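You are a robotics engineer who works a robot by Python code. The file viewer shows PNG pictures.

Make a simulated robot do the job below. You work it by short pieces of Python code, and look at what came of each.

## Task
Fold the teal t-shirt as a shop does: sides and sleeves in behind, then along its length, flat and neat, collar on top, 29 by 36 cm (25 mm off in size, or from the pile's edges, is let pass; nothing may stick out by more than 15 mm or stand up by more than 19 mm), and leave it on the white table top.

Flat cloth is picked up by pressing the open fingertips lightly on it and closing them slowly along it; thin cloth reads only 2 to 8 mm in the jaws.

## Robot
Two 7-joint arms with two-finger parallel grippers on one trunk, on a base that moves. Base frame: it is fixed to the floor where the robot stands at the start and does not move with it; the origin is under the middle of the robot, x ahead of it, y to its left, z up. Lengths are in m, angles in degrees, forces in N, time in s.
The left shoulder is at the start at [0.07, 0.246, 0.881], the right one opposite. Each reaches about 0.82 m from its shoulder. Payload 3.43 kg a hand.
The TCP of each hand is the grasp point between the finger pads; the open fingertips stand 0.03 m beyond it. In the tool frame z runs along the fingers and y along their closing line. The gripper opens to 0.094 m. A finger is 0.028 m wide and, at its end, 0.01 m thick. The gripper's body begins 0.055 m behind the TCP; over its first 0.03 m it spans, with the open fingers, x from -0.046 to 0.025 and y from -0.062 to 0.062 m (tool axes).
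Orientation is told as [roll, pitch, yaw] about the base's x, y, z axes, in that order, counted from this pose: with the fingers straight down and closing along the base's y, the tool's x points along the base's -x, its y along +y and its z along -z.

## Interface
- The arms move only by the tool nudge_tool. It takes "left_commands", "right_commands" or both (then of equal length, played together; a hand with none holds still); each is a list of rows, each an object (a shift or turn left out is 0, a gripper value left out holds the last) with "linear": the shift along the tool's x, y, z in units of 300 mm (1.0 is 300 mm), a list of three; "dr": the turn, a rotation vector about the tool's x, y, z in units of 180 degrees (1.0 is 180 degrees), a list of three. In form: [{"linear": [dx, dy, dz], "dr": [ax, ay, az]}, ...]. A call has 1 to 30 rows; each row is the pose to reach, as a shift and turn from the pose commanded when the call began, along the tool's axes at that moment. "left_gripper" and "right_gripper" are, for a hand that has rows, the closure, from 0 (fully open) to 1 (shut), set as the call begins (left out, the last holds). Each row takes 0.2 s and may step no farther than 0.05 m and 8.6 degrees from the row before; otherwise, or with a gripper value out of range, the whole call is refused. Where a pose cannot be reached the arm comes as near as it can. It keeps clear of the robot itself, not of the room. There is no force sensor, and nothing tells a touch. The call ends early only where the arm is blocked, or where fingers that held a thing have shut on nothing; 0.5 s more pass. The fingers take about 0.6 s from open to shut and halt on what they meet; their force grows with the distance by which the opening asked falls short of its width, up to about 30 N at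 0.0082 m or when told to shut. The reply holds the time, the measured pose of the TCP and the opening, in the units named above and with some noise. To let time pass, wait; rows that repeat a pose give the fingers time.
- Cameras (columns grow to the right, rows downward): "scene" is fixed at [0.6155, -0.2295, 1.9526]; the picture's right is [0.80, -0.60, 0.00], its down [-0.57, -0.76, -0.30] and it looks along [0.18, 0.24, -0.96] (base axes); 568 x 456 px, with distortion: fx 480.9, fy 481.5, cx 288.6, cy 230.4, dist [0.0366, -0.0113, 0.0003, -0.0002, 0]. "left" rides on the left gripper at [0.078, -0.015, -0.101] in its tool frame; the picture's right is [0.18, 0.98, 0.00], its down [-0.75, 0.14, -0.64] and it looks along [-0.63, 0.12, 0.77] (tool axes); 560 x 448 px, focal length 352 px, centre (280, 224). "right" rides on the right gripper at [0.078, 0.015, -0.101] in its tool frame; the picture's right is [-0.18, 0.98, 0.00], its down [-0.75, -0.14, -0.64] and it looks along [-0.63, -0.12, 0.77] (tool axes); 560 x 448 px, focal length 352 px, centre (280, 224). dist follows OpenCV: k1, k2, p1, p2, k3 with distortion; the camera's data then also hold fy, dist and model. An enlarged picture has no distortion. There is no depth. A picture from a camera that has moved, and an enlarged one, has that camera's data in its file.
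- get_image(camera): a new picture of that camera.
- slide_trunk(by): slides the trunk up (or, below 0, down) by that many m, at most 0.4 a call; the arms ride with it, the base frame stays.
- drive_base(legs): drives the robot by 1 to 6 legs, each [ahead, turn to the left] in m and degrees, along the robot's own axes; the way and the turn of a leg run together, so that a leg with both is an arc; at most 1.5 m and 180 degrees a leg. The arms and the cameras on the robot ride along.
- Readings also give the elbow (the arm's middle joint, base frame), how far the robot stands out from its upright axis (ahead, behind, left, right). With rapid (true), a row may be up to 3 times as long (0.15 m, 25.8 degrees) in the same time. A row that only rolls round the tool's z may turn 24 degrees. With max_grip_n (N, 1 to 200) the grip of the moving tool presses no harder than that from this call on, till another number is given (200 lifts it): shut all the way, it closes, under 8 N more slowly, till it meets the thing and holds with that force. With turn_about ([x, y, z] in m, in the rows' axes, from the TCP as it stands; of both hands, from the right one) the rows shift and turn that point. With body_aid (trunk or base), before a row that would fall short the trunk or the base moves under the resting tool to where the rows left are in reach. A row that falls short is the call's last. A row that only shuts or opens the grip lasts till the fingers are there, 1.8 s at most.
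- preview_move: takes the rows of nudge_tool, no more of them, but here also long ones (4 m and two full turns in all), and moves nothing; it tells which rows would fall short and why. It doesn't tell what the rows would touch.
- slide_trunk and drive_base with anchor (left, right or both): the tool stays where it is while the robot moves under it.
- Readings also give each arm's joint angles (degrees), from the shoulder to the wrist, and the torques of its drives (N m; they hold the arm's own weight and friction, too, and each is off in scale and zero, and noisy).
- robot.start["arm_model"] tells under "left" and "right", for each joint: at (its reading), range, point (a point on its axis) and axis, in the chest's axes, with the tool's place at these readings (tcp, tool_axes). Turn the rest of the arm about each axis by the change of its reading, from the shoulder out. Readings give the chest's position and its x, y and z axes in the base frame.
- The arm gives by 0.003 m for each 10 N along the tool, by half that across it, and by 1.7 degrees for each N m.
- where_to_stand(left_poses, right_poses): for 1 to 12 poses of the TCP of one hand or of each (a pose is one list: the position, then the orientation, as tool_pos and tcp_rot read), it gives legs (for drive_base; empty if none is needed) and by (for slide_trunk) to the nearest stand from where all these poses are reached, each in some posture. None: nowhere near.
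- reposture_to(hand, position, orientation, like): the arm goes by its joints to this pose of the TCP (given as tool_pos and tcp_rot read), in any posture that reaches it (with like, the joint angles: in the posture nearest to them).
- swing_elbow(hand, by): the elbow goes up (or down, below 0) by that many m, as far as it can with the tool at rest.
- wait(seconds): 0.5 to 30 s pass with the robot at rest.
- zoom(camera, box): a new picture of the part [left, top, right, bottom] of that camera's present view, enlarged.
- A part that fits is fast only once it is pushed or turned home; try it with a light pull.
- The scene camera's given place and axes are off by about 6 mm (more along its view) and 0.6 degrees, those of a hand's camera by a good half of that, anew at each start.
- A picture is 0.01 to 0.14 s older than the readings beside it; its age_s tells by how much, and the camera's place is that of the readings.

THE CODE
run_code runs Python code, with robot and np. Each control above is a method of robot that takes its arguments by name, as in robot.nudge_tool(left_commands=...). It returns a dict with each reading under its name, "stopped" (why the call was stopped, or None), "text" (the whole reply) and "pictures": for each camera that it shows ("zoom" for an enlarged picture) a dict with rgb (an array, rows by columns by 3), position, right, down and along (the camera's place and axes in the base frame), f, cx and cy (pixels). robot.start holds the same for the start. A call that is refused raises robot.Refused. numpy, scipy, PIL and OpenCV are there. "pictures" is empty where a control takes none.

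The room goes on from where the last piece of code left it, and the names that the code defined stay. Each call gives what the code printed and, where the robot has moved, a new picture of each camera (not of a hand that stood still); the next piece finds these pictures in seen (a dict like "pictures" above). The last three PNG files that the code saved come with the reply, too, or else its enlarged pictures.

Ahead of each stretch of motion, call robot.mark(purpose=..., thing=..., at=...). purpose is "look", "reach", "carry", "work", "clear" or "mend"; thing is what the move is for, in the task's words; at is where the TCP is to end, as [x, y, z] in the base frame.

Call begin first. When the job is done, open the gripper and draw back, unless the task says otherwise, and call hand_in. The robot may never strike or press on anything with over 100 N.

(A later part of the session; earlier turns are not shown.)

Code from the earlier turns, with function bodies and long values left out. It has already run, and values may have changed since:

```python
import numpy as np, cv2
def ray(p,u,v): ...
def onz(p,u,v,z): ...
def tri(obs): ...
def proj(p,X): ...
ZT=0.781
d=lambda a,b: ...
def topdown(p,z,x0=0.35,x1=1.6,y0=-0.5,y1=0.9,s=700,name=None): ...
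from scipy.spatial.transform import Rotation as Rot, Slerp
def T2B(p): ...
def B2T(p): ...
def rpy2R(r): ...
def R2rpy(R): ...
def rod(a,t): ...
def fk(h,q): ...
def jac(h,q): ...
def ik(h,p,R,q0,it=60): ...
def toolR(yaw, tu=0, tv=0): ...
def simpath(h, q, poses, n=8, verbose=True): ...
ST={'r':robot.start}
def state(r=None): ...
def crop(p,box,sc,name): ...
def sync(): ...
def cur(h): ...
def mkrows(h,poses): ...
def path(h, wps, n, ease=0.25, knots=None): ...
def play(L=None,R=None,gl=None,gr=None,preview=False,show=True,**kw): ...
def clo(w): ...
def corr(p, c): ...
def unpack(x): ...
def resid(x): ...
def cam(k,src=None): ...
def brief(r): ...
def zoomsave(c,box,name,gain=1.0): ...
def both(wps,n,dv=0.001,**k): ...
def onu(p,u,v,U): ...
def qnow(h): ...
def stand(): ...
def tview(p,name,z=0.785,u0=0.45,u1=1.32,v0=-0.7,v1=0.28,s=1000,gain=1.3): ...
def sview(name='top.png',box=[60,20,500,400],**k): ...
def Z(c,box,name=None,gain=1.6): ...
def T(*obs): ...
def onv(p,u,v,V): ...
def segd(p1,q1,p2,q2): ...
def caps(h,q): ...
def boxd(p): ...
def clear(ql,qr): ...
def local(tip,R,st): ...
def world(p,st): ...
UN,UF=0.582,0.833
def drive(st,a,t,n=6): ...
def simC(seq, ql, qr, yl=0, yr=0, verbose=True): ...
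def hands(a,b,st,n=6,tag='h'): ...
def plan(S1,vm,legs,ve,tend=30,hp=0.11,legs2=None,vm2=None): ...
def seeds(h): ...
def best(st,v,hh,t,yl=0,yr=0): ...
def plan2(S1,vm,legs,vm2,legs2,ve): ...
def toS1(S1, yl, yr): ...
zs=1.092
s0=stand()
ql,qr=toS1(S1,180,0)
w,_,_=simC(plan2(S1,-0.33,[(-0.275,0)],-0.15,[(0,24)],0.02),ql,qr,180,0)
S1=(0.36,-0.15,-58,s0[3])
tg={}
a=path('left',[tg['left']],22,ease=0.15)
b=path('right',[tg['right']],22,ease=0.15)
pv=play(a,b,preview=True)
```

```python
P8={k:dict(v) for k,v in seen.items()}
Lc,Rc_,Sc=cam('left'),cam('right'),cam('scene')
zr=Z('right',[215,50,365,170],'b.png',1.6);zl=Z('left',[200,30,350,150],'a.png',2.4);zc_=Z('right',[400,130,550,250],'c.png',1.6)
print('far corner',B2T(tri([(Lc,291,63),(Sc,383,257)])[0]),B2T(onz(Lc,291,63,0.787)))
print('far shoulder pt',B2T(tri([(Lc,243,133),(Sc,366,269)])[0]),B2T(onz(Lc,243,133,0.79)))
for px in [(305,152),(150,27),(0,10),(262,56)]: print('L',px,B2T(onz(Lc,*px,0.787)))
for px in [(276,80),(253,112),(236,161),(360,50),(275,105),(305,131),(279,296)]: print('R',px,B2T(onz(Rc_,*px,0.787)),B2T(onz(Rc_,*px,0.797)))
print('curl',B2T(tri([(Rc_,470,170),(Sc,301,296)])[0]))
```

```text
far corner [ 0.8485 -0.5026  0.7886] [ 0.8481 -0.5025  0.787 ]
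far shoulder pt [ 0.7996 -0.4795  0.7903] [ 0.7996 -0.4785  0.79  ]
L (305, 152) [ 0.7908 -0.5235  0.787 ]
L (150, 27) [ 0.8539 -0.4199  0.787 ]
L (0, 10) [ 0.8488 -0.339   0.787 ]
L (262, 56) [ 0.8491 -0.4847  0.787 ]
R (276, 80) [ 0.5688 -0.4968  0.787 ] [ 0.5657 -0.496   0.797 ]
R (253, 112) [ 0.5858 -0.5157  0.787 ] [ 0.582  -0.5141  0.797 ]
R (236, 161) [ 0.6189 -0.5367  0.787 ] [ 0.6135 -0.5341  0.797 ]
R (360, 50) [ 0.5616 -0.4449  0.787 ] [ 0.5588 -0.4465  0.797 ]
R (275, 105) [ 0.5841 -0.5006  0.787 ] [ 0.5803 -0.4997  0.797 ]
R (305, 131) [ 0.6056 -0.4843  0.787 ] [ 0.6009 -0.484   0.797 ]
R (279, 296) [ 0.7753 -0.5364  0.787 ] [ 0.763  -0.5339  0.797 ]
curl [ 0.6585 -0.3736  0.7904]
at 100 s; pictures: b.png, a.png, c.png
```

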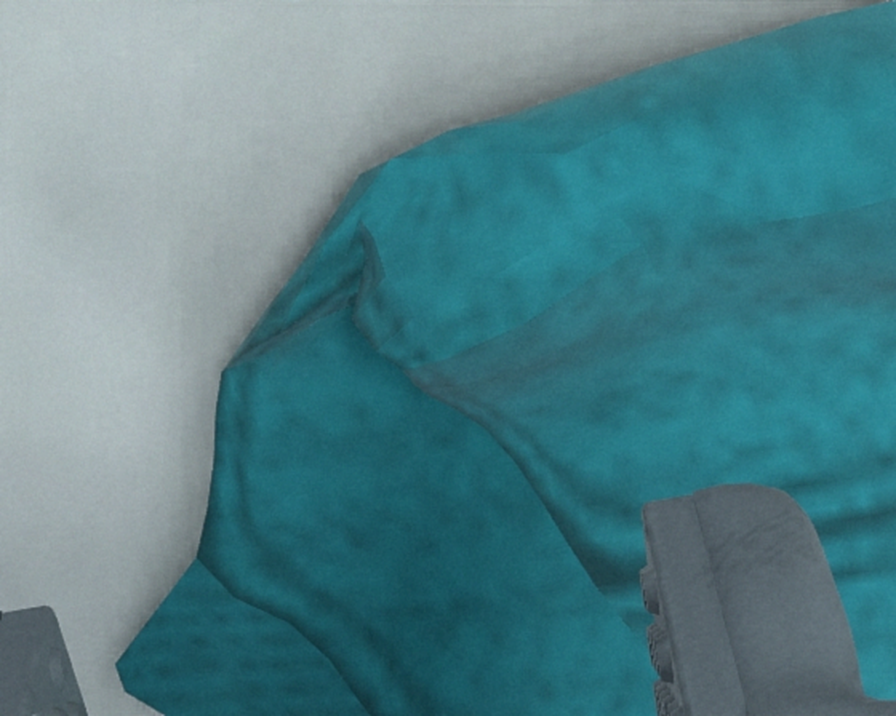

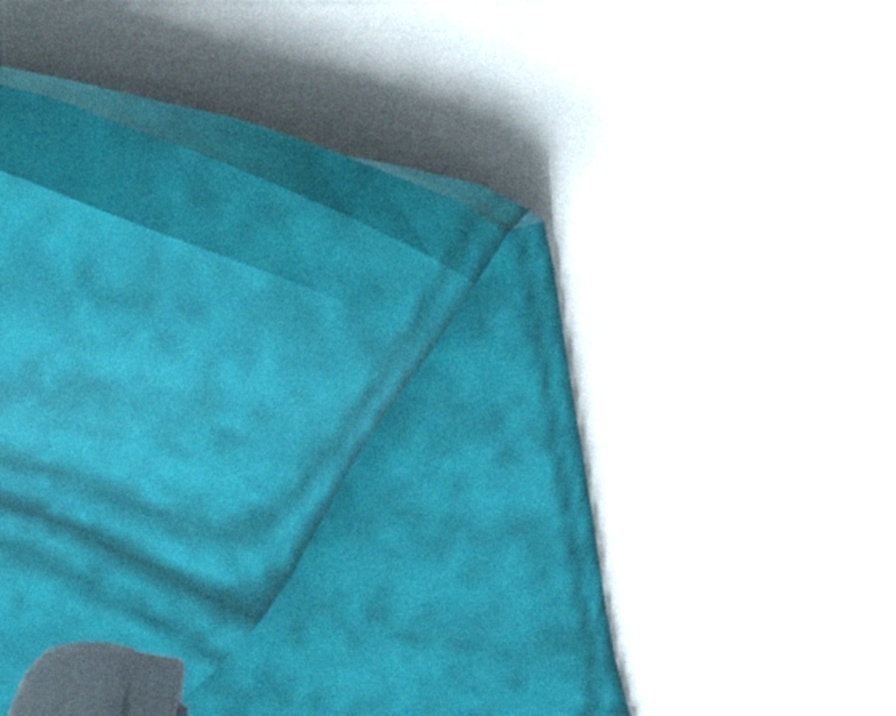

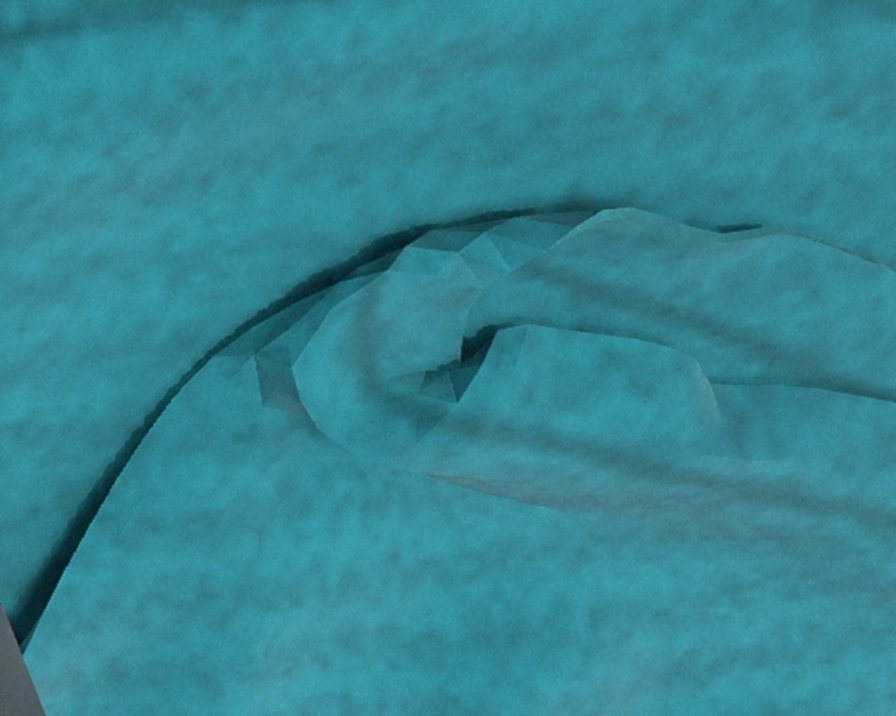

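```python
RL=lambda t=0: toolR(180,0,t)
RN=lambda t=0: toolR(0,0,t)
VG=-0.493;z=0.783
a=path('left',[([UF,VG,0.81],RL(3)),([UF,VG,z],RL(3))],9,ease=0.35);b=path('right',[([UN,VG,0.81],RN(3)),([UN,VG,z],RN(3))],9,ease=0.35)
r=play(a,b,gl=clo(0.034),gr=clo(0.034),show=False);brief(r)
zoomsave('left',[190,90,370,234],'a.png',2.4);zoomsave('right',[180,80,370,232],'b.png',1.6);
```

```text
102.3  | left cmdz 0.7830 dz 1.0 tau 15.2 -3.3 0.20 op 0.0246 | right cmdz 0.7830 dz 1.2 tau 12.0 -4.6 -0.03 op 0.0342
at 103 s; pictures: scene, right, left, a.png, b.png
```

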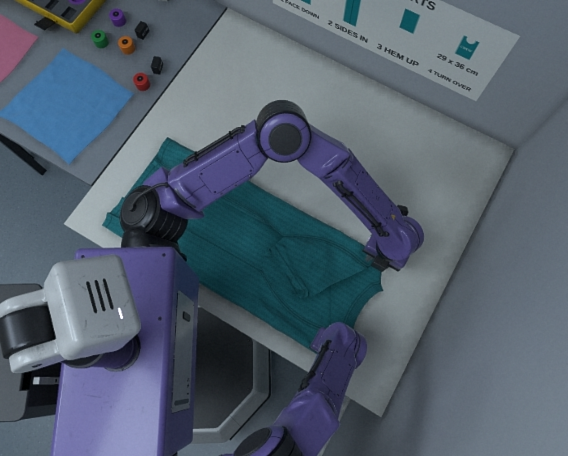

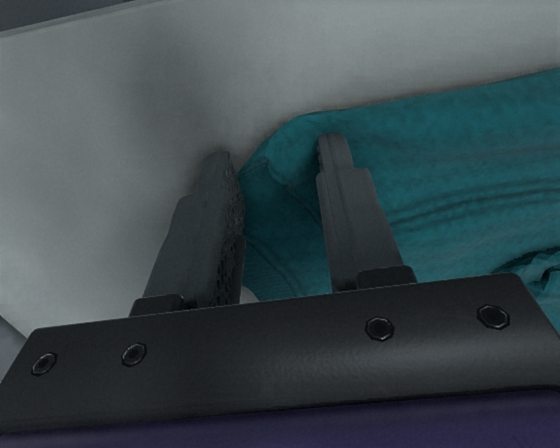

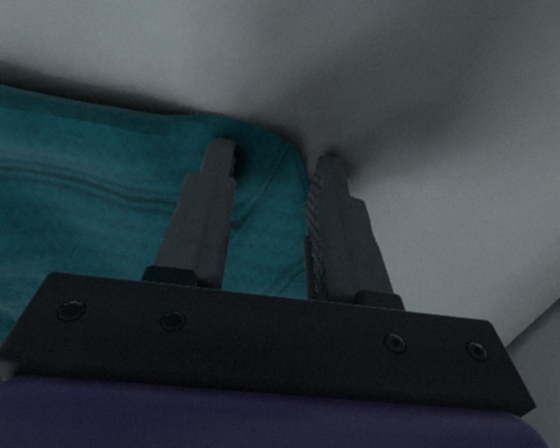

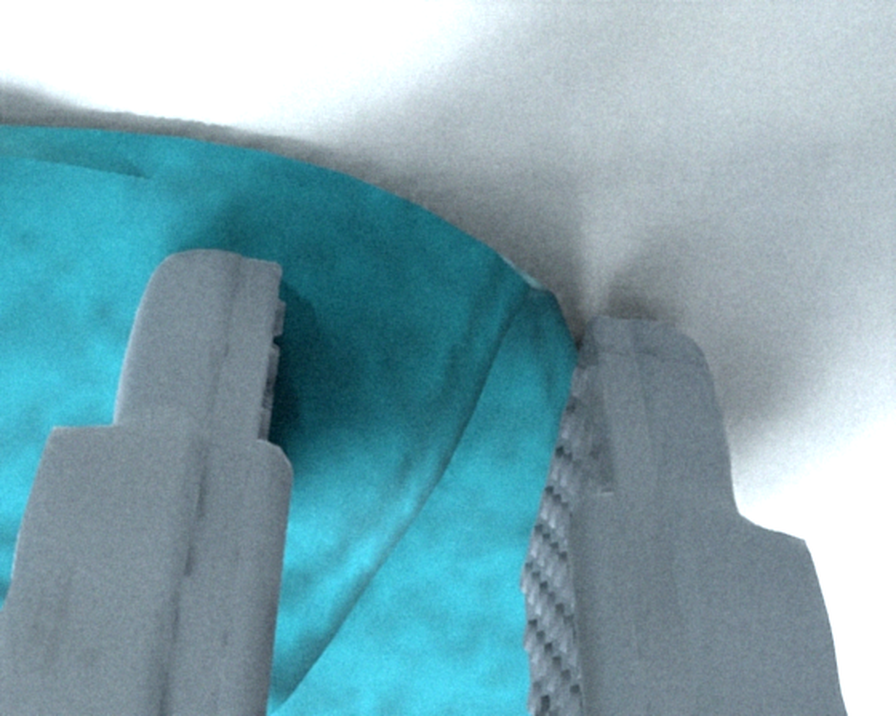

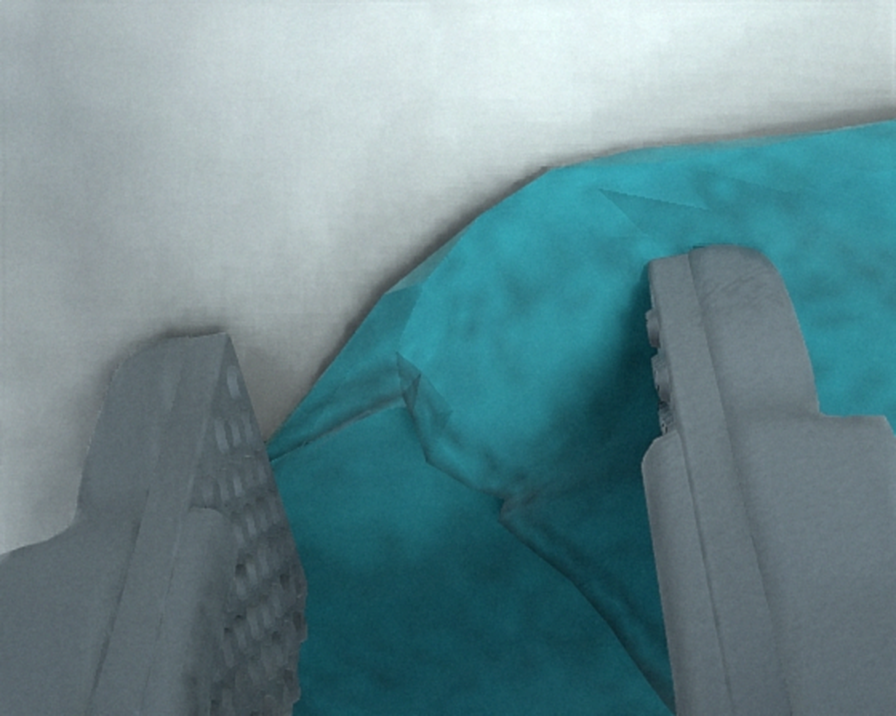

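```python
z=0.7825
r=play([([UF,VG,z],RL(3))]*6,[([UN,VG,z],RN(3))]*6,gl=1,gr=1,max_grip_n=7.5,show=False);brief(r)
zoomsave('left',[190,90,370,234],'a.png',2.4);zoomsave('right',[180,80,370,232],'b.png',1.6);
```

```text
106.5  | left cmdz 0.7825 dz 1.6 tau 14.6 -3.3 0.11 op 0.0041 | right cmdz 0.7825 dz 1.9 tau 11.0 -3.9 -0.16 op 0.0075
at 107 s; pictures: scene, right, left, a.png, b.png
```

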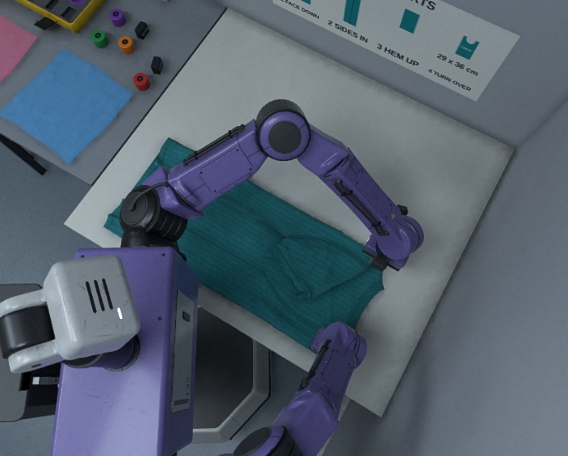

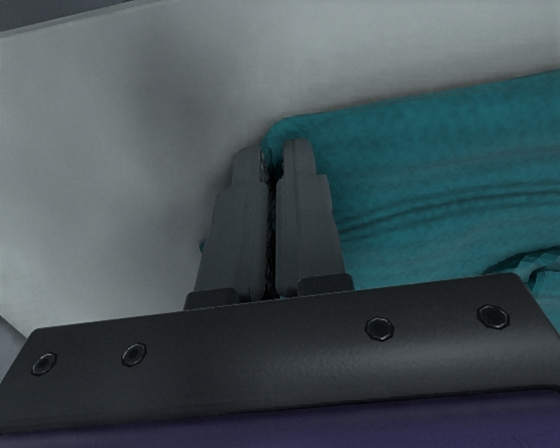

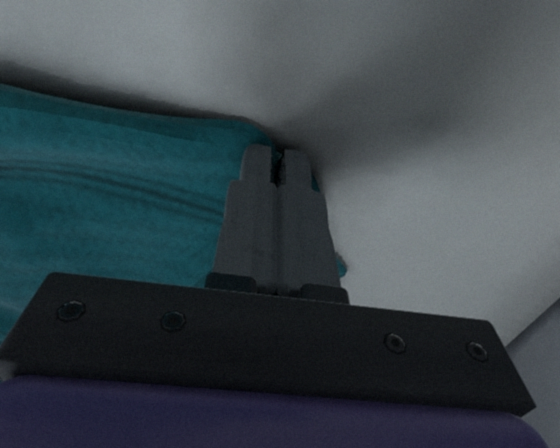

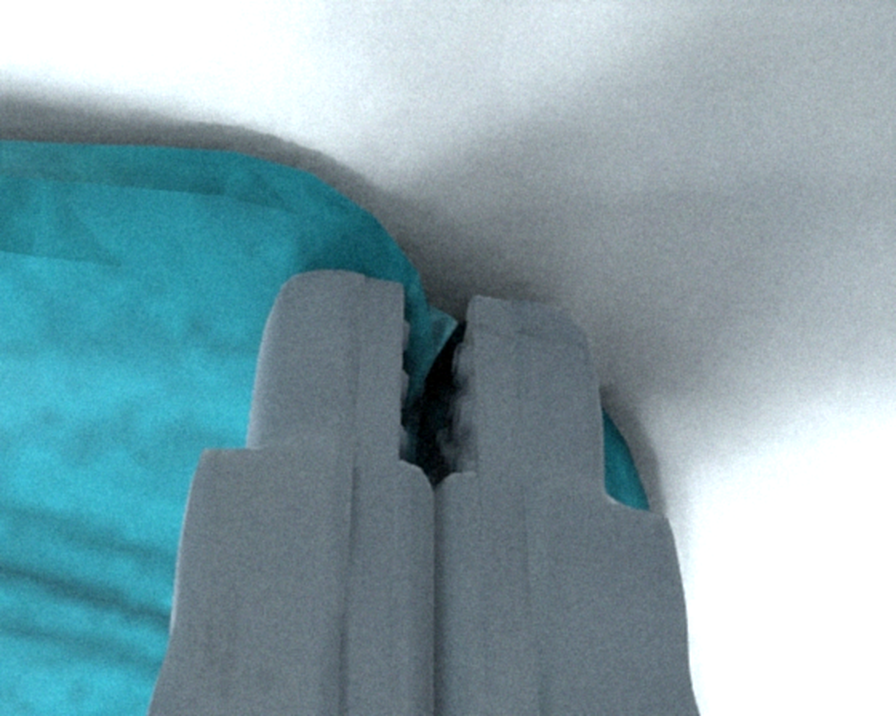

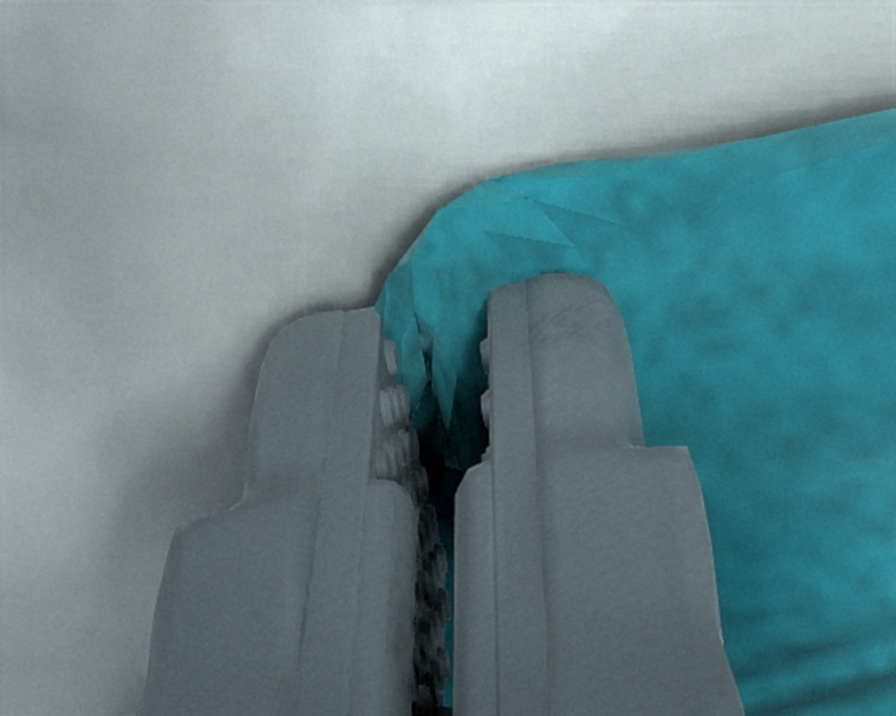

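```python
robot.mark(purpose='work',thing='teal t-shirt: fold along its length, collar end onto the hem',at=list(T2B([UN,0.03,ZT+0.06])))
UFc,UNc=UF+0.0015,UN-0.0015
def bothC(wps,n,**k):
    return (path('left',[([UFc,v,ZT+h],RL(t)) for v,h,t in wps],n,**k),path('right',[([UNc,v,ZT+h],RN(t)) for v,h,t in wps],n,**k))
a,b=bothC([(-0.508,0.04,2),(-0.505,0.075,0),(-0.45,0.085,0),(-0.33,0.085,0)],20,ease=0.15)
a=[cur('left')]*2+a;b=[cur('right')]*2+b
pv=play(a,b,preview=True)
if 'every row' in pv['text']:
    r=play(a,b,max_grip_n=25);sview(u0=0.48,u1=1.0,v0=-0.62,v1=0.22,s=1300)
```

```text
every row is in reach
left meas-cmd [-0.0002  0.0002 -0.0001]
right meas-cmd [ 0.0001  0.     -0.0004]
t 111.4 base uv [ 0.3569 -0.1492] head -58.5 zs 1.092 stopped None
  left tip [ 0.8343 -0.3297  0.8659] zax [-0.      0.0035 -1.    ] open 0.0029 q [157.7, 59.1, 12.7, 125.7, -51.1, -75.9, -58.9] tau [9.52, -7.38, 5.84, -1.92, 0.02, -0.02, -0.01] elb [ 0.86 -0.02  1.22]
  right tip [ 0.5806 -0.3299  0.8656] zax [ 0.      0.0017 -1.    ] open 0.0029 q [146.0, -14.1, 60.9, 112.8, -21.1, -50.7, 40.5] tau [7.94, 8.99, 3.12, -5.57, 0.0, -0.33, 0.1] elb [ 0.35 -0.43  1.31]
at 111 s; pictures: scene, right, left, top.png
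```

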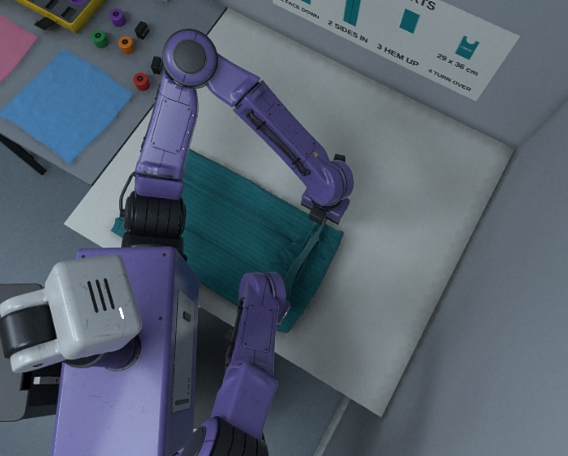

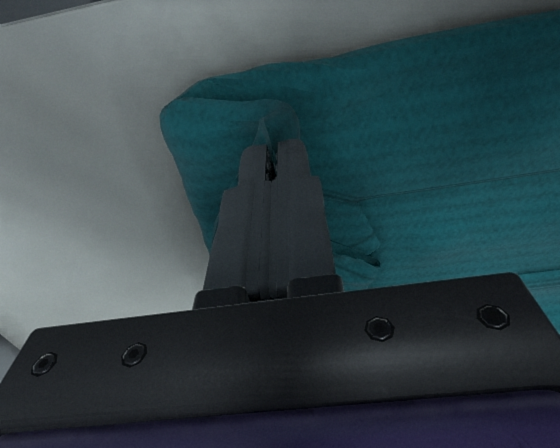

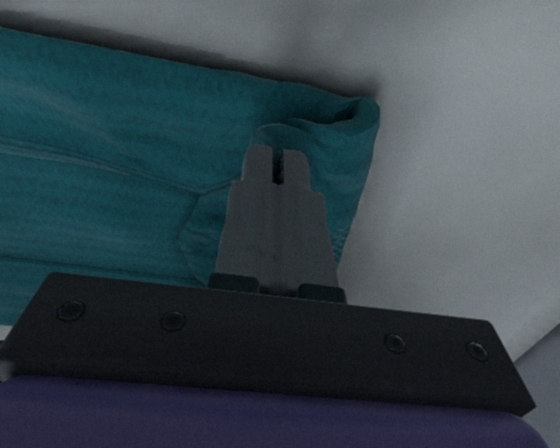

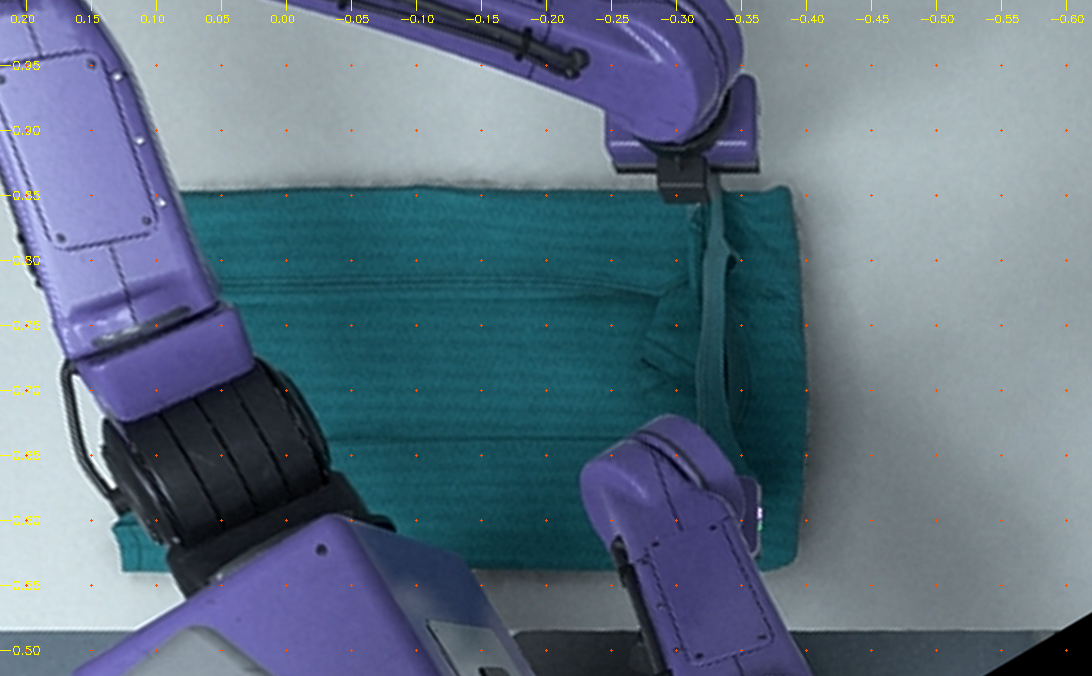

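```python
r=robot.drive_base(legs=[[-0.28,0]],anchor='both');ST['r']=r;state();sync()
a,b=bothC([(-0.25,0.095,0),(-0.14,0.12,0)],11,ease=0.2)
pv=play(a,b,preview=True)
if 'every row' in pv['text'] and r['stopped'] is None:
    r=play(a,b);sview(u0=0.48,u1=1.0,v0=-0.62,v1=0.22,s=1300)
```

```text
t 118.1 base uv [0.2107 0.0917] head -58.1 zs 1.0925 stopped None
  left tip [ 0.8322 -0.3253  0.8666] zax [ 0.0017 -0.0017 -1.    ] open 0.0029 q [102.4, 18.1, 41.9, 32.4, -17.5, -94.1, -88.6] tau [19.01, -1.41, 2.88, -5.66, -0.06, 0.11, 0.02] elb [ 0.66 -0.04  1.13]
  right tip [ 0.5784 -0.3256  0.8664] zax [ 0.      0.0017 -1.    ] open 0.0029 q [112.2, -17.5, 45.8, 50.5, -14.0, -83.8, 15.4] tau [16.65, 4.02, 2.78, -6.15, -0.02, -0.13, 0.07] elb [ 0.26 -0.26  1.18]
every row is in reach
left meas-cmd [ 0.0001 -0.0004 -0.0003]
right meas-cmd [ 0.     -0.0006 -0.0001]
t 120.8 base uv [0.2108 0.0916] head -58.1 zs 1.0924 stopped None
  left tip [ 0.8347 -0.1405  0.9007] zax [ 0.0017 -0.0017 -1.    ] open 0.0029 q [139.8, 53.2, 25.1, 89.7, -36.7, -84.3, -81.7] tau [12.91, -7.58, 6.66, -4.06, -0.07, 0.04, -0.02] elb [0.72 0.16 1.22]
  right tip [ 0.5805 -0.1405  0.9009] zax [ 0.      0.0017 -1.    ] open 0.0029 q [116.7, -20.1, 68.8, 69.4, -28.7, -87.0, 46.2] tau [12.52, 5.85, 5.95, -5.14, 0.06, -0.2, 0.09] elb [ 0.27 -0.23  1.2 ]
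at 121 s; pictures: scene, right, left, top.png
```

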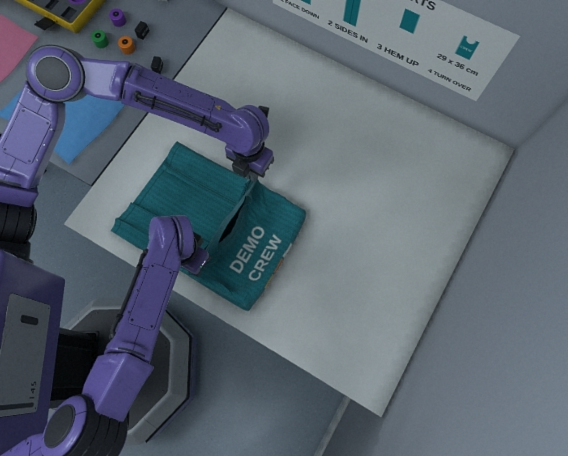

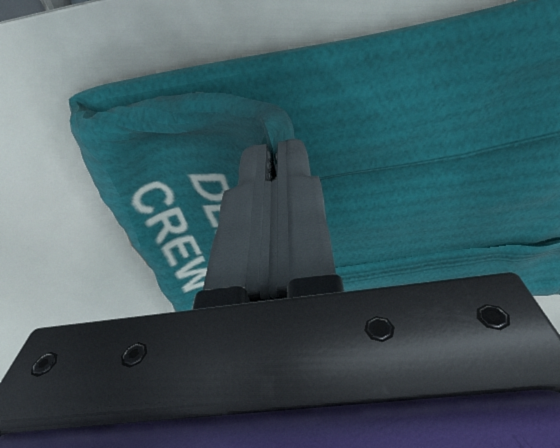

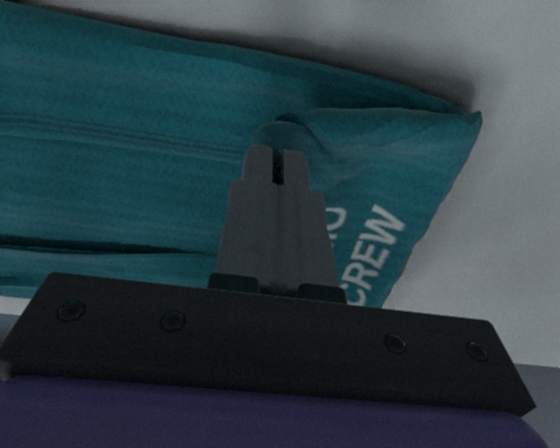

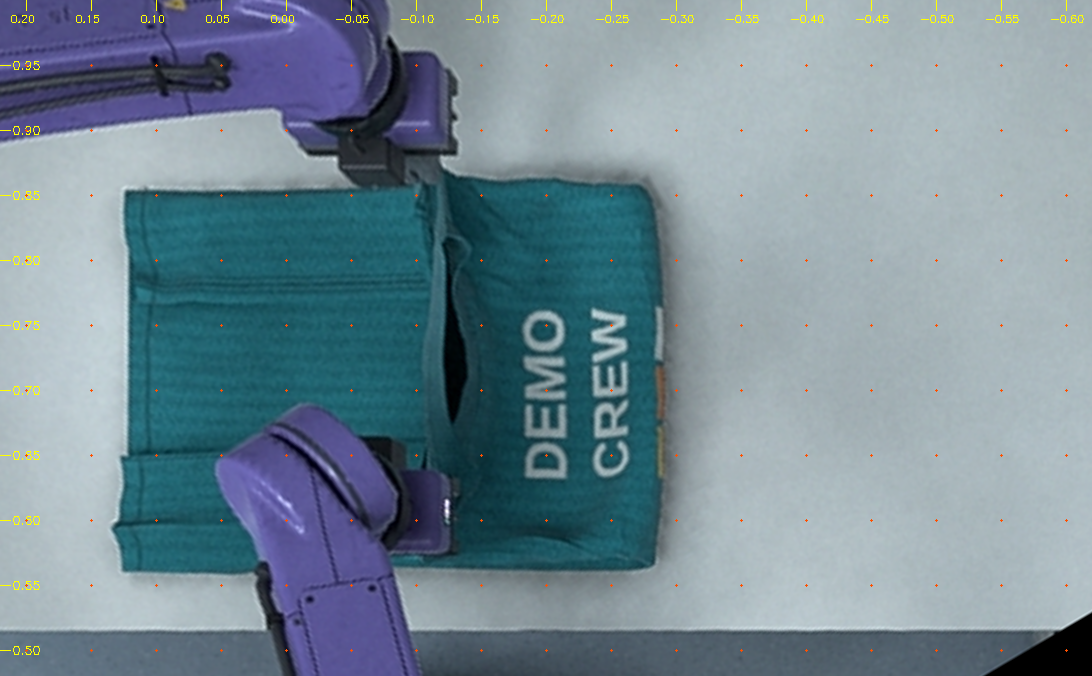

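```python
s0=stand()
for turn,vm in ((25,-0.14),(30,-0.12),(34,-0.09)):
  for tend in (0,20):
    seq=hands((-0.14,0.12,0),(vm,0.12,0),s0,2,'');D=drive(s0,0,turn);seq+=[(vm,0.12,0,s,'drv' if s is D[-1] else '') for s in D];st=D[-1]
    seq+=hands((vm,0.12,0),(0.0,0.10,tend),st,5,'')+hands((0.0,0.10,tend),(0.07,0.035,tend),st,3,'rel')+hands((0.07,0.035,tend),(0.125,0.03,0),st,3,'brush')
    print('turn',turn,'tilt',tend);w,_,_=simC(seq,qnow('left'),qnow('right'),180,0);print(np.round(w,3))
zoomsave('scene',[170,150,330,278],'c.png',1.6);
```

```text
turn 25 tilt 0
drv v -0.14 [  0.21   0.09 -33.1    1.09] err 0.000 0.000 arm 0.091 chest 0.154 [111.  10.  47.  51. -21. -92. -92.] [126.  10.  58.  99. -34. -76.  58.] Relb [ 0.32 -0.31  1.25] leg 0.36
rel v 0.07 [  0.21   0.09 -33.1    1.09] err 0.000 0.000 arm 0.099 chest 0.081 [124.  45.  33.  93. -45. -71. -98.] [117. -23.  62.  84. -37. -68.  76.] Relb [ 0.4  -0.16  1.2 ] leg 0.36
brush v 0.12 [  0.21   0.09 -33.1    1.09] err 0.000 0.001 arm 0.092 chest 0.056 [ 129.   54.   29.   98.  -50.  -72. -101.] [  75.  -23.   90.   76.  -68. -113.  102.] Relb [ 0.42 -0.17  1.03] leg 0.36
[ 0.001  0.091  0.056 -0.307  0.363]
turn 25 tilt 20
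drv v -0.14 [  0.21   0.09 -33.1    1.09] err 0.000 0.000 arm 0.091 chest 0.154 [111.  10.  47.  51. -21. -92. -92.] [126.  10.  58.  99. -34. -76.  58.] Relb [ 0.32 -0.31  1.25] leg 0.36
rel v 0.07 [  0.21   0.09 -33.1    1.09] err 0.000 0.017 arm 0.098 chest 0.065 [ 124.   63.   36.   99.  -49.  -57. -112.] [  68.  -23.   93.   76.  -64. -145.  120.] Relb [ 0.41 -0.16  1.  ] leg 0.36
brush v 0.12 [  0.21   0.09 -33.1    1.09] err 0.000 0.001 arm 0.092 chest 0.056 [ 128.   55.   29.   98.  -50.  -72. -100.] [  75.  -23.   90.   76.  -68. -113.  102.] Relb [ 0.42 -0.17  1.03] leg 0.36
[ 0.017  0.09   0.056 -0.307  0.363]
turn 30 tilt 0
drv v -0.12 [  0.21   0.09 -28.1    1.09] err 0.000 0.000 arm 0.083 chest 0.154 [109.   5.  49.  46. -20. -94. -94.] [129.  14.  56. 105. -34. -74.  63.] Relb [ 0.34 -0.31  1.26] leg 0.36
rel v 0.07 [  0.21   0.09 -28.1    1.09] err 0.000 0.000 arm 0.095 chest 0.093 [ 119.   37.   38.   87.  -42.  -71. -101.] [121. -19.  59.  89. -36. -64.  77.] Relb [ 0.42 -0.16  1.21] leg 0.36
brush v 0.12 [  0.21   0.09 -28.1    1.09] err 0.000 0.000 arm 0.090 chest 0.068 [ 123.   46.   34.   92.  -46.  -71. -103.] [107. -23.  68.  81. -46. -78.  90.] Relb [ 0.44 -0.15  1.16] leg 0.36
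[ 0.     0.083  0.068 -0.306  0.363]
turn 30 tilt 20
drv v -0.12 [  0.21   0.09 -28.1    1.09] err 0.000 0.000 arm 0.083 chest 0.154 [109.   5.  49.  46. -20. -94. -94.] [129.  14.  56. 105. -34. -74.  63.] Relb [ 0.34 -0.31  1.26] leg 0.36
rel v 0.07 [  0.21   0.09 -28.1    1.09] err 0.000 0.000 arm 0.089 chest 0.071 [ 117.   54.   42.   94.  -45.  -56. -115.] [  92.  -23.   77.   76.  -52. -119.  111.] Relb [ 0.45 -0.15  1.09] leg 0.36
brush v 0.12 [  0.21   0.09 -28.1    1.09] err 0.000 0.000 arm 0.090 chest 0.068 [ 123.   46.   34.   92.  -46.  -71. -103.] [  82.  -18.   85.   81.  -64. -105.  103.] Relb [ 0.44 -0.18  1.06] leg 0.36
[ 0.     0.083  0.068 -0.306  0.363]
turn 34 tilt 0
drv v -0.09 [  0.21   0.09 -24.1    1.09] err 0.000 0.000 arm 0.079 chest 0.161 [109.   4.  50.  47. -21. -94. -96.] [124.  18.  62. 108. -40. -79.  74.] Relb [ 0.37 -0.32  1.24] leg 0.36
rel v 0.07 [  0.21   0.09 -24.1    1.09] err 0.000 0.000 arm 0.090 chest 0.101 [ 115.   31.   41.   81.  -40.  -72. -102.] [115. -11.  62.  93. -44. -69.  86.] Relb [ 0.44 -0.19  1.2 ] leg 0.36
brush v 0.12 [  0.21   0.09 -24.1    1.09] err 0.000 0.000 arm 0.086 chest 0.079 [ 118.   39.   38.   88.  -44.  -71. -105.] [113. -21.  64.  84. -42. -71.  88.] Relb [ 0.45 -0.14  1.18] leg 0.36
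[ 0.     0.079  0.079 -0.319  0.363]
turn 34 tilt 20
drv v -0.09 [  0.21   0.09 -24.1    1.09] err 0.000 0.000 arm 0.079 chest 0.161 [109.   4.  50.  47. -21. -94. -96.] [124.  18.  62. 108. -40. -79.  74.] Relb [ 0.37 -0.32  1.24] leg 0.36
rel v 0.07 [  0.21   0.09 -24.1    1.09] err 0.000 0.000 arm 0.086 chest 0.082 [ 113.   47.   46.   89.  -43.  -57. -116.] [ 107.  -23.   67.   80.  -43. -100.  104.] Relb [ 0.46 -0.14  1.16] leg 0.36
brush v 0.12 [  0.21   0.09 -24.1    1.09] err 0.000 0.000 arm 0.086 chest 0.079 [ 119.   39.   38.   88.  -44.  -71. -105.] [100. -16.  73.  84. -53. -85.  98.] Relb [ 0.46 -0.17  1.13] leg 0.36
[ 0.     0.079  0.079 -0.319  0.363]
at 122 s; pictures: c.png
```

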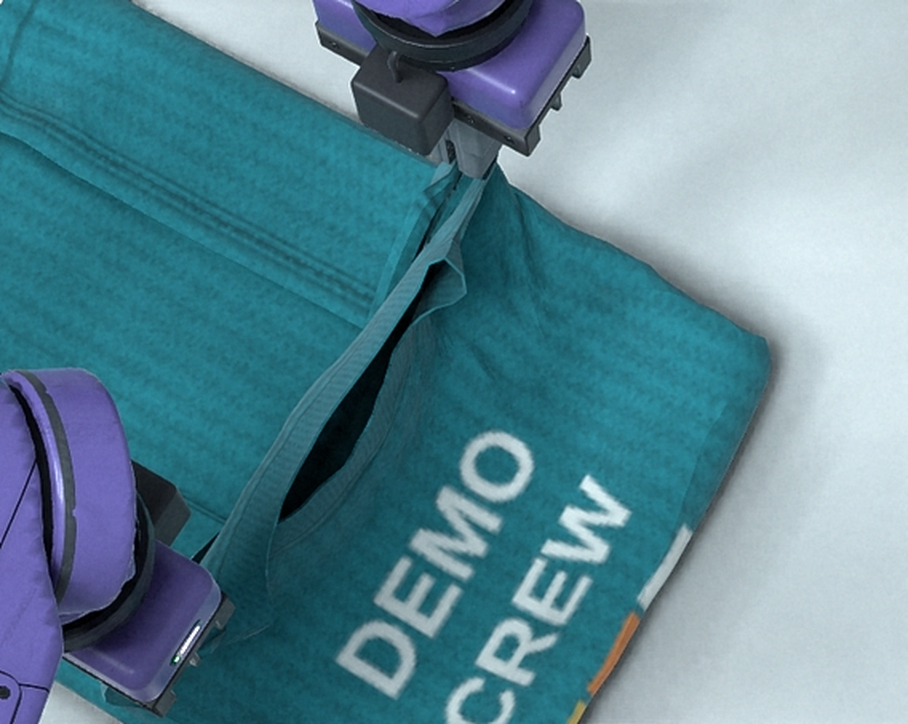

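```python
for turn,vm,tm,back in ((37,-0.115,8,0),(41,-0.11,13,0),(44,-0.11,18,0)):
  for tend in (35,45):
    seq=hands((-0.14,0.12,0),(vm,0.12,tm),s0,3,'mid');D=drive(s0,back,turn);seq+=[(vm,0.12,tm,s,'drv' if s is D[-1] else '') for s in D];st=D[-1]
    seq+=hands((vm,0.12,tm),(0.0,0.10,tend),st,5,'')+hands((0.0,0.10,tend),(0.072,0.035,tend),st,3,'rel')+hands((0.072,0.035,tend),(0.125,0.03,0),st,3,'brush')
    print('turn',turn,'tilt',tend);w,_,_=simC(seq,qnow('left'),qnow('right'),180,0);print(np.round(w,3))
```

```text
turn 37 tilt 35
mid v -0.12 [  0.21   0.09 -58.1    1.09] err 0.000 0.000 arm 0.117 chest 0.116 [149.  65.  21.  99. -45. -81. -82.] [110. -23.  78.  70. -42. -99.  62.] Relb [ 0.28 -0.23  1.18] leg 0.36
drv v -0.12 [  0.21   0.09 -21.1    1.09] err 0.000 0.000 arm 0.072 chest 0.165 [ 106.   -1.   54.   40.  -21.  -89. -101.] [122.  23.  64. 111. -44. -90.  84.] Relb [ 0.38 -0.33  1.23] leg 0.36
rel v 0.07 [  0.21   0.09 -21.1    1.09] err 0.000 0.003 arm 0.078 chest 0.080 [ 104.   52.   55.   88.  -36.  -49. -133.] [  77.  -23.   83.   72.  -36. -164.  147.] Relb [ 0.47 -0.12  1.03] leg 0.36
brush v 0.12 [  0.21   0.09 -21.1    1.09] err 0.000 0.000 arm 0.083 chest 0.065 [ 116.   34.   40.   84.  -42.  -72. -106.] [  40.  -18.  117.   87.  -74. -164.  130.] Relb [ 0.4  -0.12  0.9 ] leg 0.36
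[ 0.003  0.072  0.065 -0.331  0.363]
turn 37 tilt 45
mid v -0.12 [  0.21   0.09 -58.1    1.09] err 0.000 0.000 arm 0.117 chest 0.116 [149.  65.  21.  99. -45. -81. -82.] [110. -23.  78.  70. -42. -99.  62.] Relb [ 0.28 -0.23  1.18] leg 0.36
drv v -0.12 [  0.21   0.09 -21.1    1.09] err 0.000 0.000 arm 0.072 chest 0.165 [ 106.   -1.   54.   40.  -21.  -89. -101.] [122.  23.  64. 111. -44. -90.  84.] Relb [ 0.38 -0.33  1.23] leg 0.36
rel v 0.07 [  0.21   0.09 -21.1    1.09] err 0.000 0.029 arm 0.095 chest 0.078 [  95.   58.   64.   88.  -29.  -46. -146.] [  80.  -23.   79.   74.  -34. -164.  149.] Relb [ 0.47 -0.12  1.04] leg 0.36
brush v 0.12 [  0.21   0.09 -21.1    1.09] err 0.000 0.000 arm 0.083 chest 0.065 [ 115.   35.   42.   84.  -43.  -73. -105.] [  40.  -18.  117.   87.  -74. -164.  130.] Relb [ 0.4  -0.12  0.9 ] leg 0.36
[ 0.029  0.072  0.065 -0.331  0.363]
turn 41 tilt 35
mid v -0.11 [  0.21   0.09 -58.1    1.09] err 0.000 0.004 arm 0.122 chest 0.121 [155.  73.  19. 102. -50. -79. -83.] [  95.  -23.   90.   71.  -55. -119.   76.] Relb [ 0.29 -0.24  1.12] leg 0.36
drv v -0.11 [  0.21   0.09 -17.1    1.09] err 0.000 0.000 arm 0.066 chest 0.156 [ 104.   -3.   56.   38.  -21.  -85. -106.] [ 104.   30.   81.  114.  -46. -117.  105.] Relb [ 0.42 -0.35  1.15] leg 0.36
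rel v 0.07 [  0.21   0.09 -17.1    1.09] err 0.000 0.000 arm 0.071 chest 0.091 [ 101.   45.   58.   83.  -33.  -50. -135.] [  95.  -23.   70.   75.  -38. -131.  126.] Relb [ 0.49 -0.11  1.11] leg 0.36
brush v 0.12 [  0.21   0.09 -17.1    1.09] err 0.000 0.000 arm 0.077 chest 0.096 [ 113.   27.   42.   78.  -38.  -72. -109.] [  80.   -4.   88.   91.  -65. -108.  113.] Relb [ 0.49 -0.2   1.04] leg 0.36
[ 0.004  0.066  0.091 -0.351  0.363]
turn 41 tilt 45
mid v -0.11 [  0.21   0.09 -58.1    1.09] err 0.000 0.004 arm 0.122 chest 0.121 [155.  73.  19. 102. -50. -79. -83.] [  95.  -23.   90.   71.  -55. -119.   76.] Relb [ 0.29 -0.24  1.12] leg 0.36
drv v -0.11 [  0.21   0.09 -17.1    1.09] err 0.000 0.000 arm 0.066 chest 0.156 [ 104.   -3.   56.   38.  -21.  -85. -106.] [ 104.   30.   81.  114.  -46. -117.  105.] Relb [ 0.42 -0.35  1.15] leg 0.36
rel v 0.07 [  0.21   0.09 -17.1    1.09] err 0.000 0.015 arm 0.077 chest 0.089 [  93.   50.   66.   84.  -28.  -48. -146.] [  83.  -23.   76.   72.  -27. -164.  152.] Relb [ 0.49 -0.1   1.05] leg 0.36
brush v 0.12 [  0.21   0.09 -17.1    1.09] err 0.000 0.000 arm 0.077 chest 0.077 [ 113.   28.   43.   78.  -39.  -73. -108.] [  42.  -13.  117.   91.  -70. -164.  135.] Relb [ 0.42 -0.13  0.89] leg 0.36
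[ 0.015  0.066  0.077 -0.351  0.363]
turn 44 tilt 35
mid v -0.11 [  0.21   0.09 -58.1    1.09] err 0.000 0.018 arm 0.127 chest 0.120 [159.  80.  17. 104. -54. -79. -83.] [  88.  -23.   95.   73.  -62. -130.   84.] Relb [ 0.29 -0.24  1.09] leg 0.36
drv v -0.11 [  0.21   0.09 -14.1    1.09] err 0.000 0.000 arm 0.060 chest 0.150 [ 103.   -5.   58.   36.  -20.  -81. -110.] [  99.   31.   85.  116.  -43. -129.  116.] Relb [ 0.44 -0.35  1.13] leg 0.36
rel v 0.07 [  0.21   0.09 -14.1    1.09] err 0.000 0.000 arm 0.067 chest 0.098 [ 100.   39.   58.   79.  -31.  -51. -136.] [  95.  -19.   70.   78.  -38. -132.  130.] Relb [ 0.5  -0.11  1.11] leg 0.36
brush v 0.12 [  0.21   0.09 -14.1    1.09] err 0.000 0.000 arm 0.071 chest 0.103 [ 112.   21.   42.   74.  -35.  -72. -111.] [  78.   -0.   89.   94.  -66. -110.  116.] Relb [ 0.5  -0.2   1.03] leg 0.36
[ 0.018  0.06   0.098 -0.346  0.363]
turn 44 tilt 45
mid v -0.11 [  0.21   0.09 -58.1    1.09] err 0.000 0.018 arm 0.127 chest 0.120 [159.  80.  17. 104. -54. -79. -83.] [  88.  -23.   95.   73.  -62. -130.   84.] Relb [ 0.29 -0.24  1.09] leg 0.36
drv v -0.11 [  0.21   0.09 -14.1    1.09] err 0.000 0.000 arm 0.060 chest 0.150 [ 103.   -5.   58.   36.  -20.  -81. -110.] [  99.   31.   85.  116.  -43. -129.  116.] Relb [ 0.44 -0.35  1.13] leg 0.36
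rel v 0.07 [  0.21   0.09 -14.1    1.09] err 0.000 0.004 arm 0.064 chest 0.098 [  93.   45.   66.   80.  -26.  -49. -147.] [  85.  -23.   73.   71.  -23. -164.  154.] Relb [ 0.5  -0.09  1.06] leg 0.36
brush v 0.12 [  0.21   0.09 -14.1    1.09] err 0.000 0.000 arm 0.071 chest 0.084 [ 112.   22.   43.   74.  -36.  -73. -111.] [  42.   -9.  117.   94.  -67. -164.  138.] Relb [ 0.43 -0.14  0.89] leg 0.36
[ 0.018  0.06   0.084 -0.346  0.363]
at 122 s; pictures: none, as the robot has not moved
```

```python
a,b=bothC([(-0.118,0.12,-6)],3)
r=play(a,b,show=False)
r=robot.drive_base(legs=[[0,37]],anchor='both');ST['r']=r;state();sync()
a,b=bothC([(-0.06,0.118,-15),(0.0,0.095,-23),(0.04,0.062,-25),(0.058,0.036,-25)],16,ease=0.2)
pv=play(a,b,preview=True)
if 'every row' in pv['text'] and r['stopped'] is None:
    r=play(a,b);sview(box=[60,90,340,330],u0=0.48,u1=0.95,v0=-0.35,v1=0.24,s=1700);zoomsave('scene',[90,120,290,290],'c.png',1.6)
```

```text
t 130.0 base uv [0.2118 0.0948] head -21.6 zs 1.0927 stopped None
  left tip [ 0.835  -0.1178  0.9007] zax [ 0.0023 -0.1028 -0.9947] open 0.0029 q [104.8, -3.5, 52.2, 35.4, -18.7, -91.9, -100.8] tau [18.71, 0.58, 3.17, -5.29, 0.02, 0.24, 0.06] elb [0.61 0.16 1.15]
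  right tip [ 0.5813 -0.118   0.9008] zax [ 0.0003 -0.0993 -0.9951] open 0.0026 q [115.7, 26.7, 69.2, 111.2, -45.9, -94.8, 85.4] tau [14.23, 0.93, 6.97, -3.05, 0.11, -0.3, 0.08] elb [ 0.38 -0.35  1.2 ]
every row is in reach
left meas-cmd [ 0.     -0.0001  0.0005]
right meas-cmd [-0.0001  0.0003 -0.0001]
t 133.7 base uv [0.2118 0.0948] head -21.6 zs 1.0931 stopped None
  left tip [0.8345 0.0579 0.8175] zax [-0.     -0.4226 -0.9063] open 0.0029 q [110.4, 42.6, 47.8, 85.8, -37.2, -52.7, -123.2] tau [15.26, -2.43, 7.01, -3.05, 0.18, 0.51, -0.02] elb [0.64 0.38 1.15]
  right tip [0.5804 0.0584 0.8169] zax [ 0.0016 -0.4195 -0.9078] open 0.0026 q [107.0, -21.3, 65.6, 82.3, -41.7, -105.4, 108.4] tau [11.65, 3.79, 6.08, -3.3, -0.05, -0.32, 0.09] elb [ 0.47 -0.13  1.16]
at 134 s; pictures: scene, right, left, top.png, c.png
```

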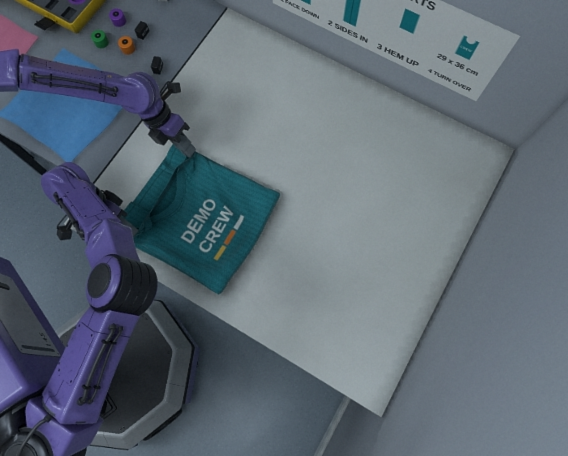

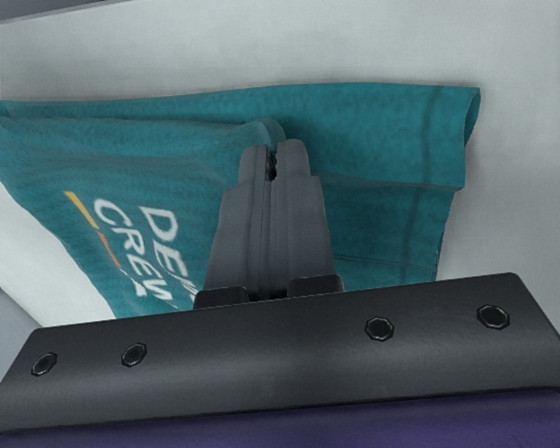

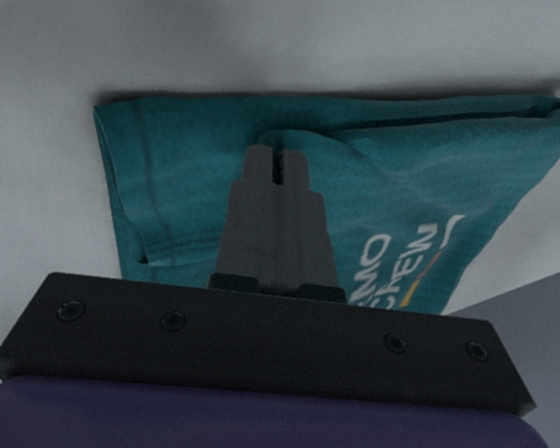

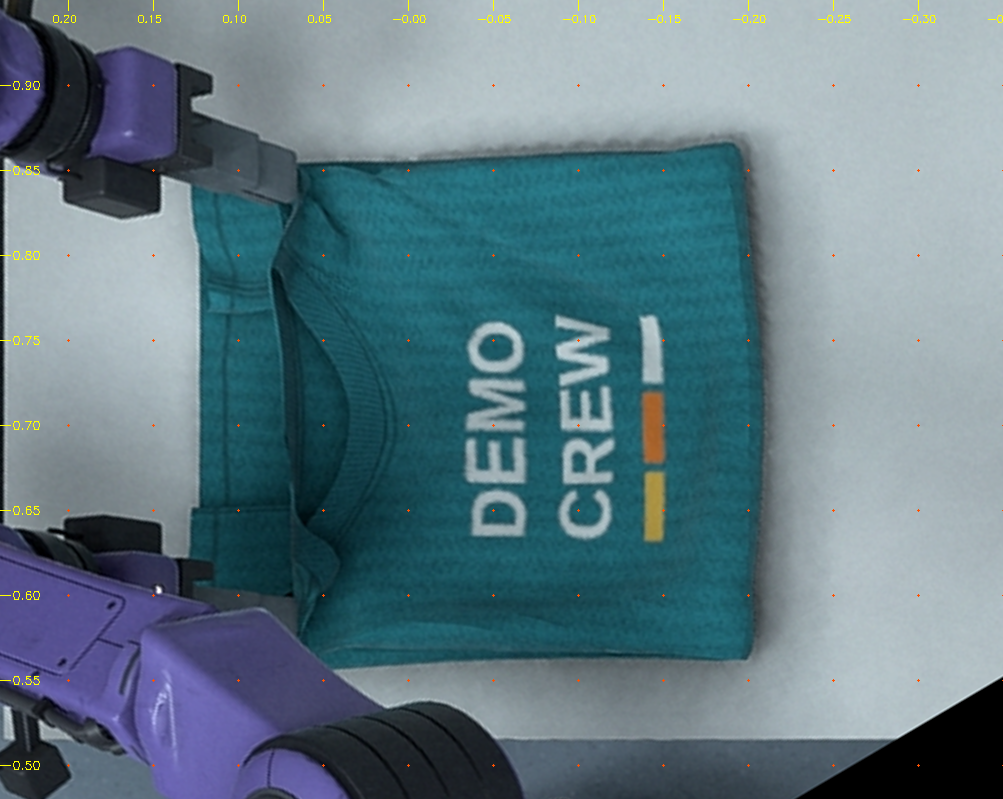

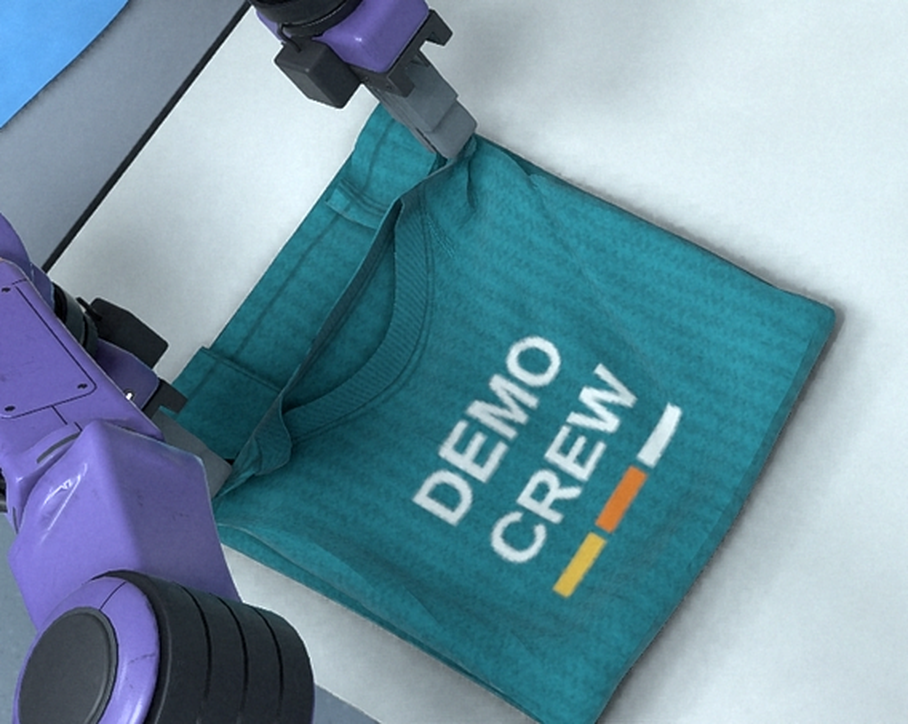

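```python
state()
P9={k:robot.get_image(camera=k)['pictures'][k] for k in ('scene','left','right')}
zr=Z('right',[0,60,300,300],'b.png',1.6);zl=Z('left',[280,60,560,284],'a.png',2.3);zs_=Z('scene',[170,150,300,305],'c.png',1.6)
```

```text
t 133.7 base uv [0.2118 0.0948] head -21.6 zs 1.0931 stopped None
  left tip [0.8345 0.0579 0.8175] zax [-0.     -0.4226 -0.9063] open 0.0029 q [110.4, 42.6, 47.8, 85.8, -37.2, -52.7, -123.2] tau [15.26, -2.43, 7.01, -3.05, 0.18, 0.51, -0.02] elb [0.64 0.38 1.15]
  right tip [0.5804 0.0584 0.8169] zax [ 0.0016 -0.4195 -0.9078] open 0.0026 q [107.0, -21.3, 65.6, 82.3, -41.7, -105.4, 108.4] tau [11.65, 3.79, 6.08, -3.3, -0.05, -0.32, 0.09] elb [ 0.47 -0.13  1.16]
at 138 s; pictures: b.png, a.png, c.png
```

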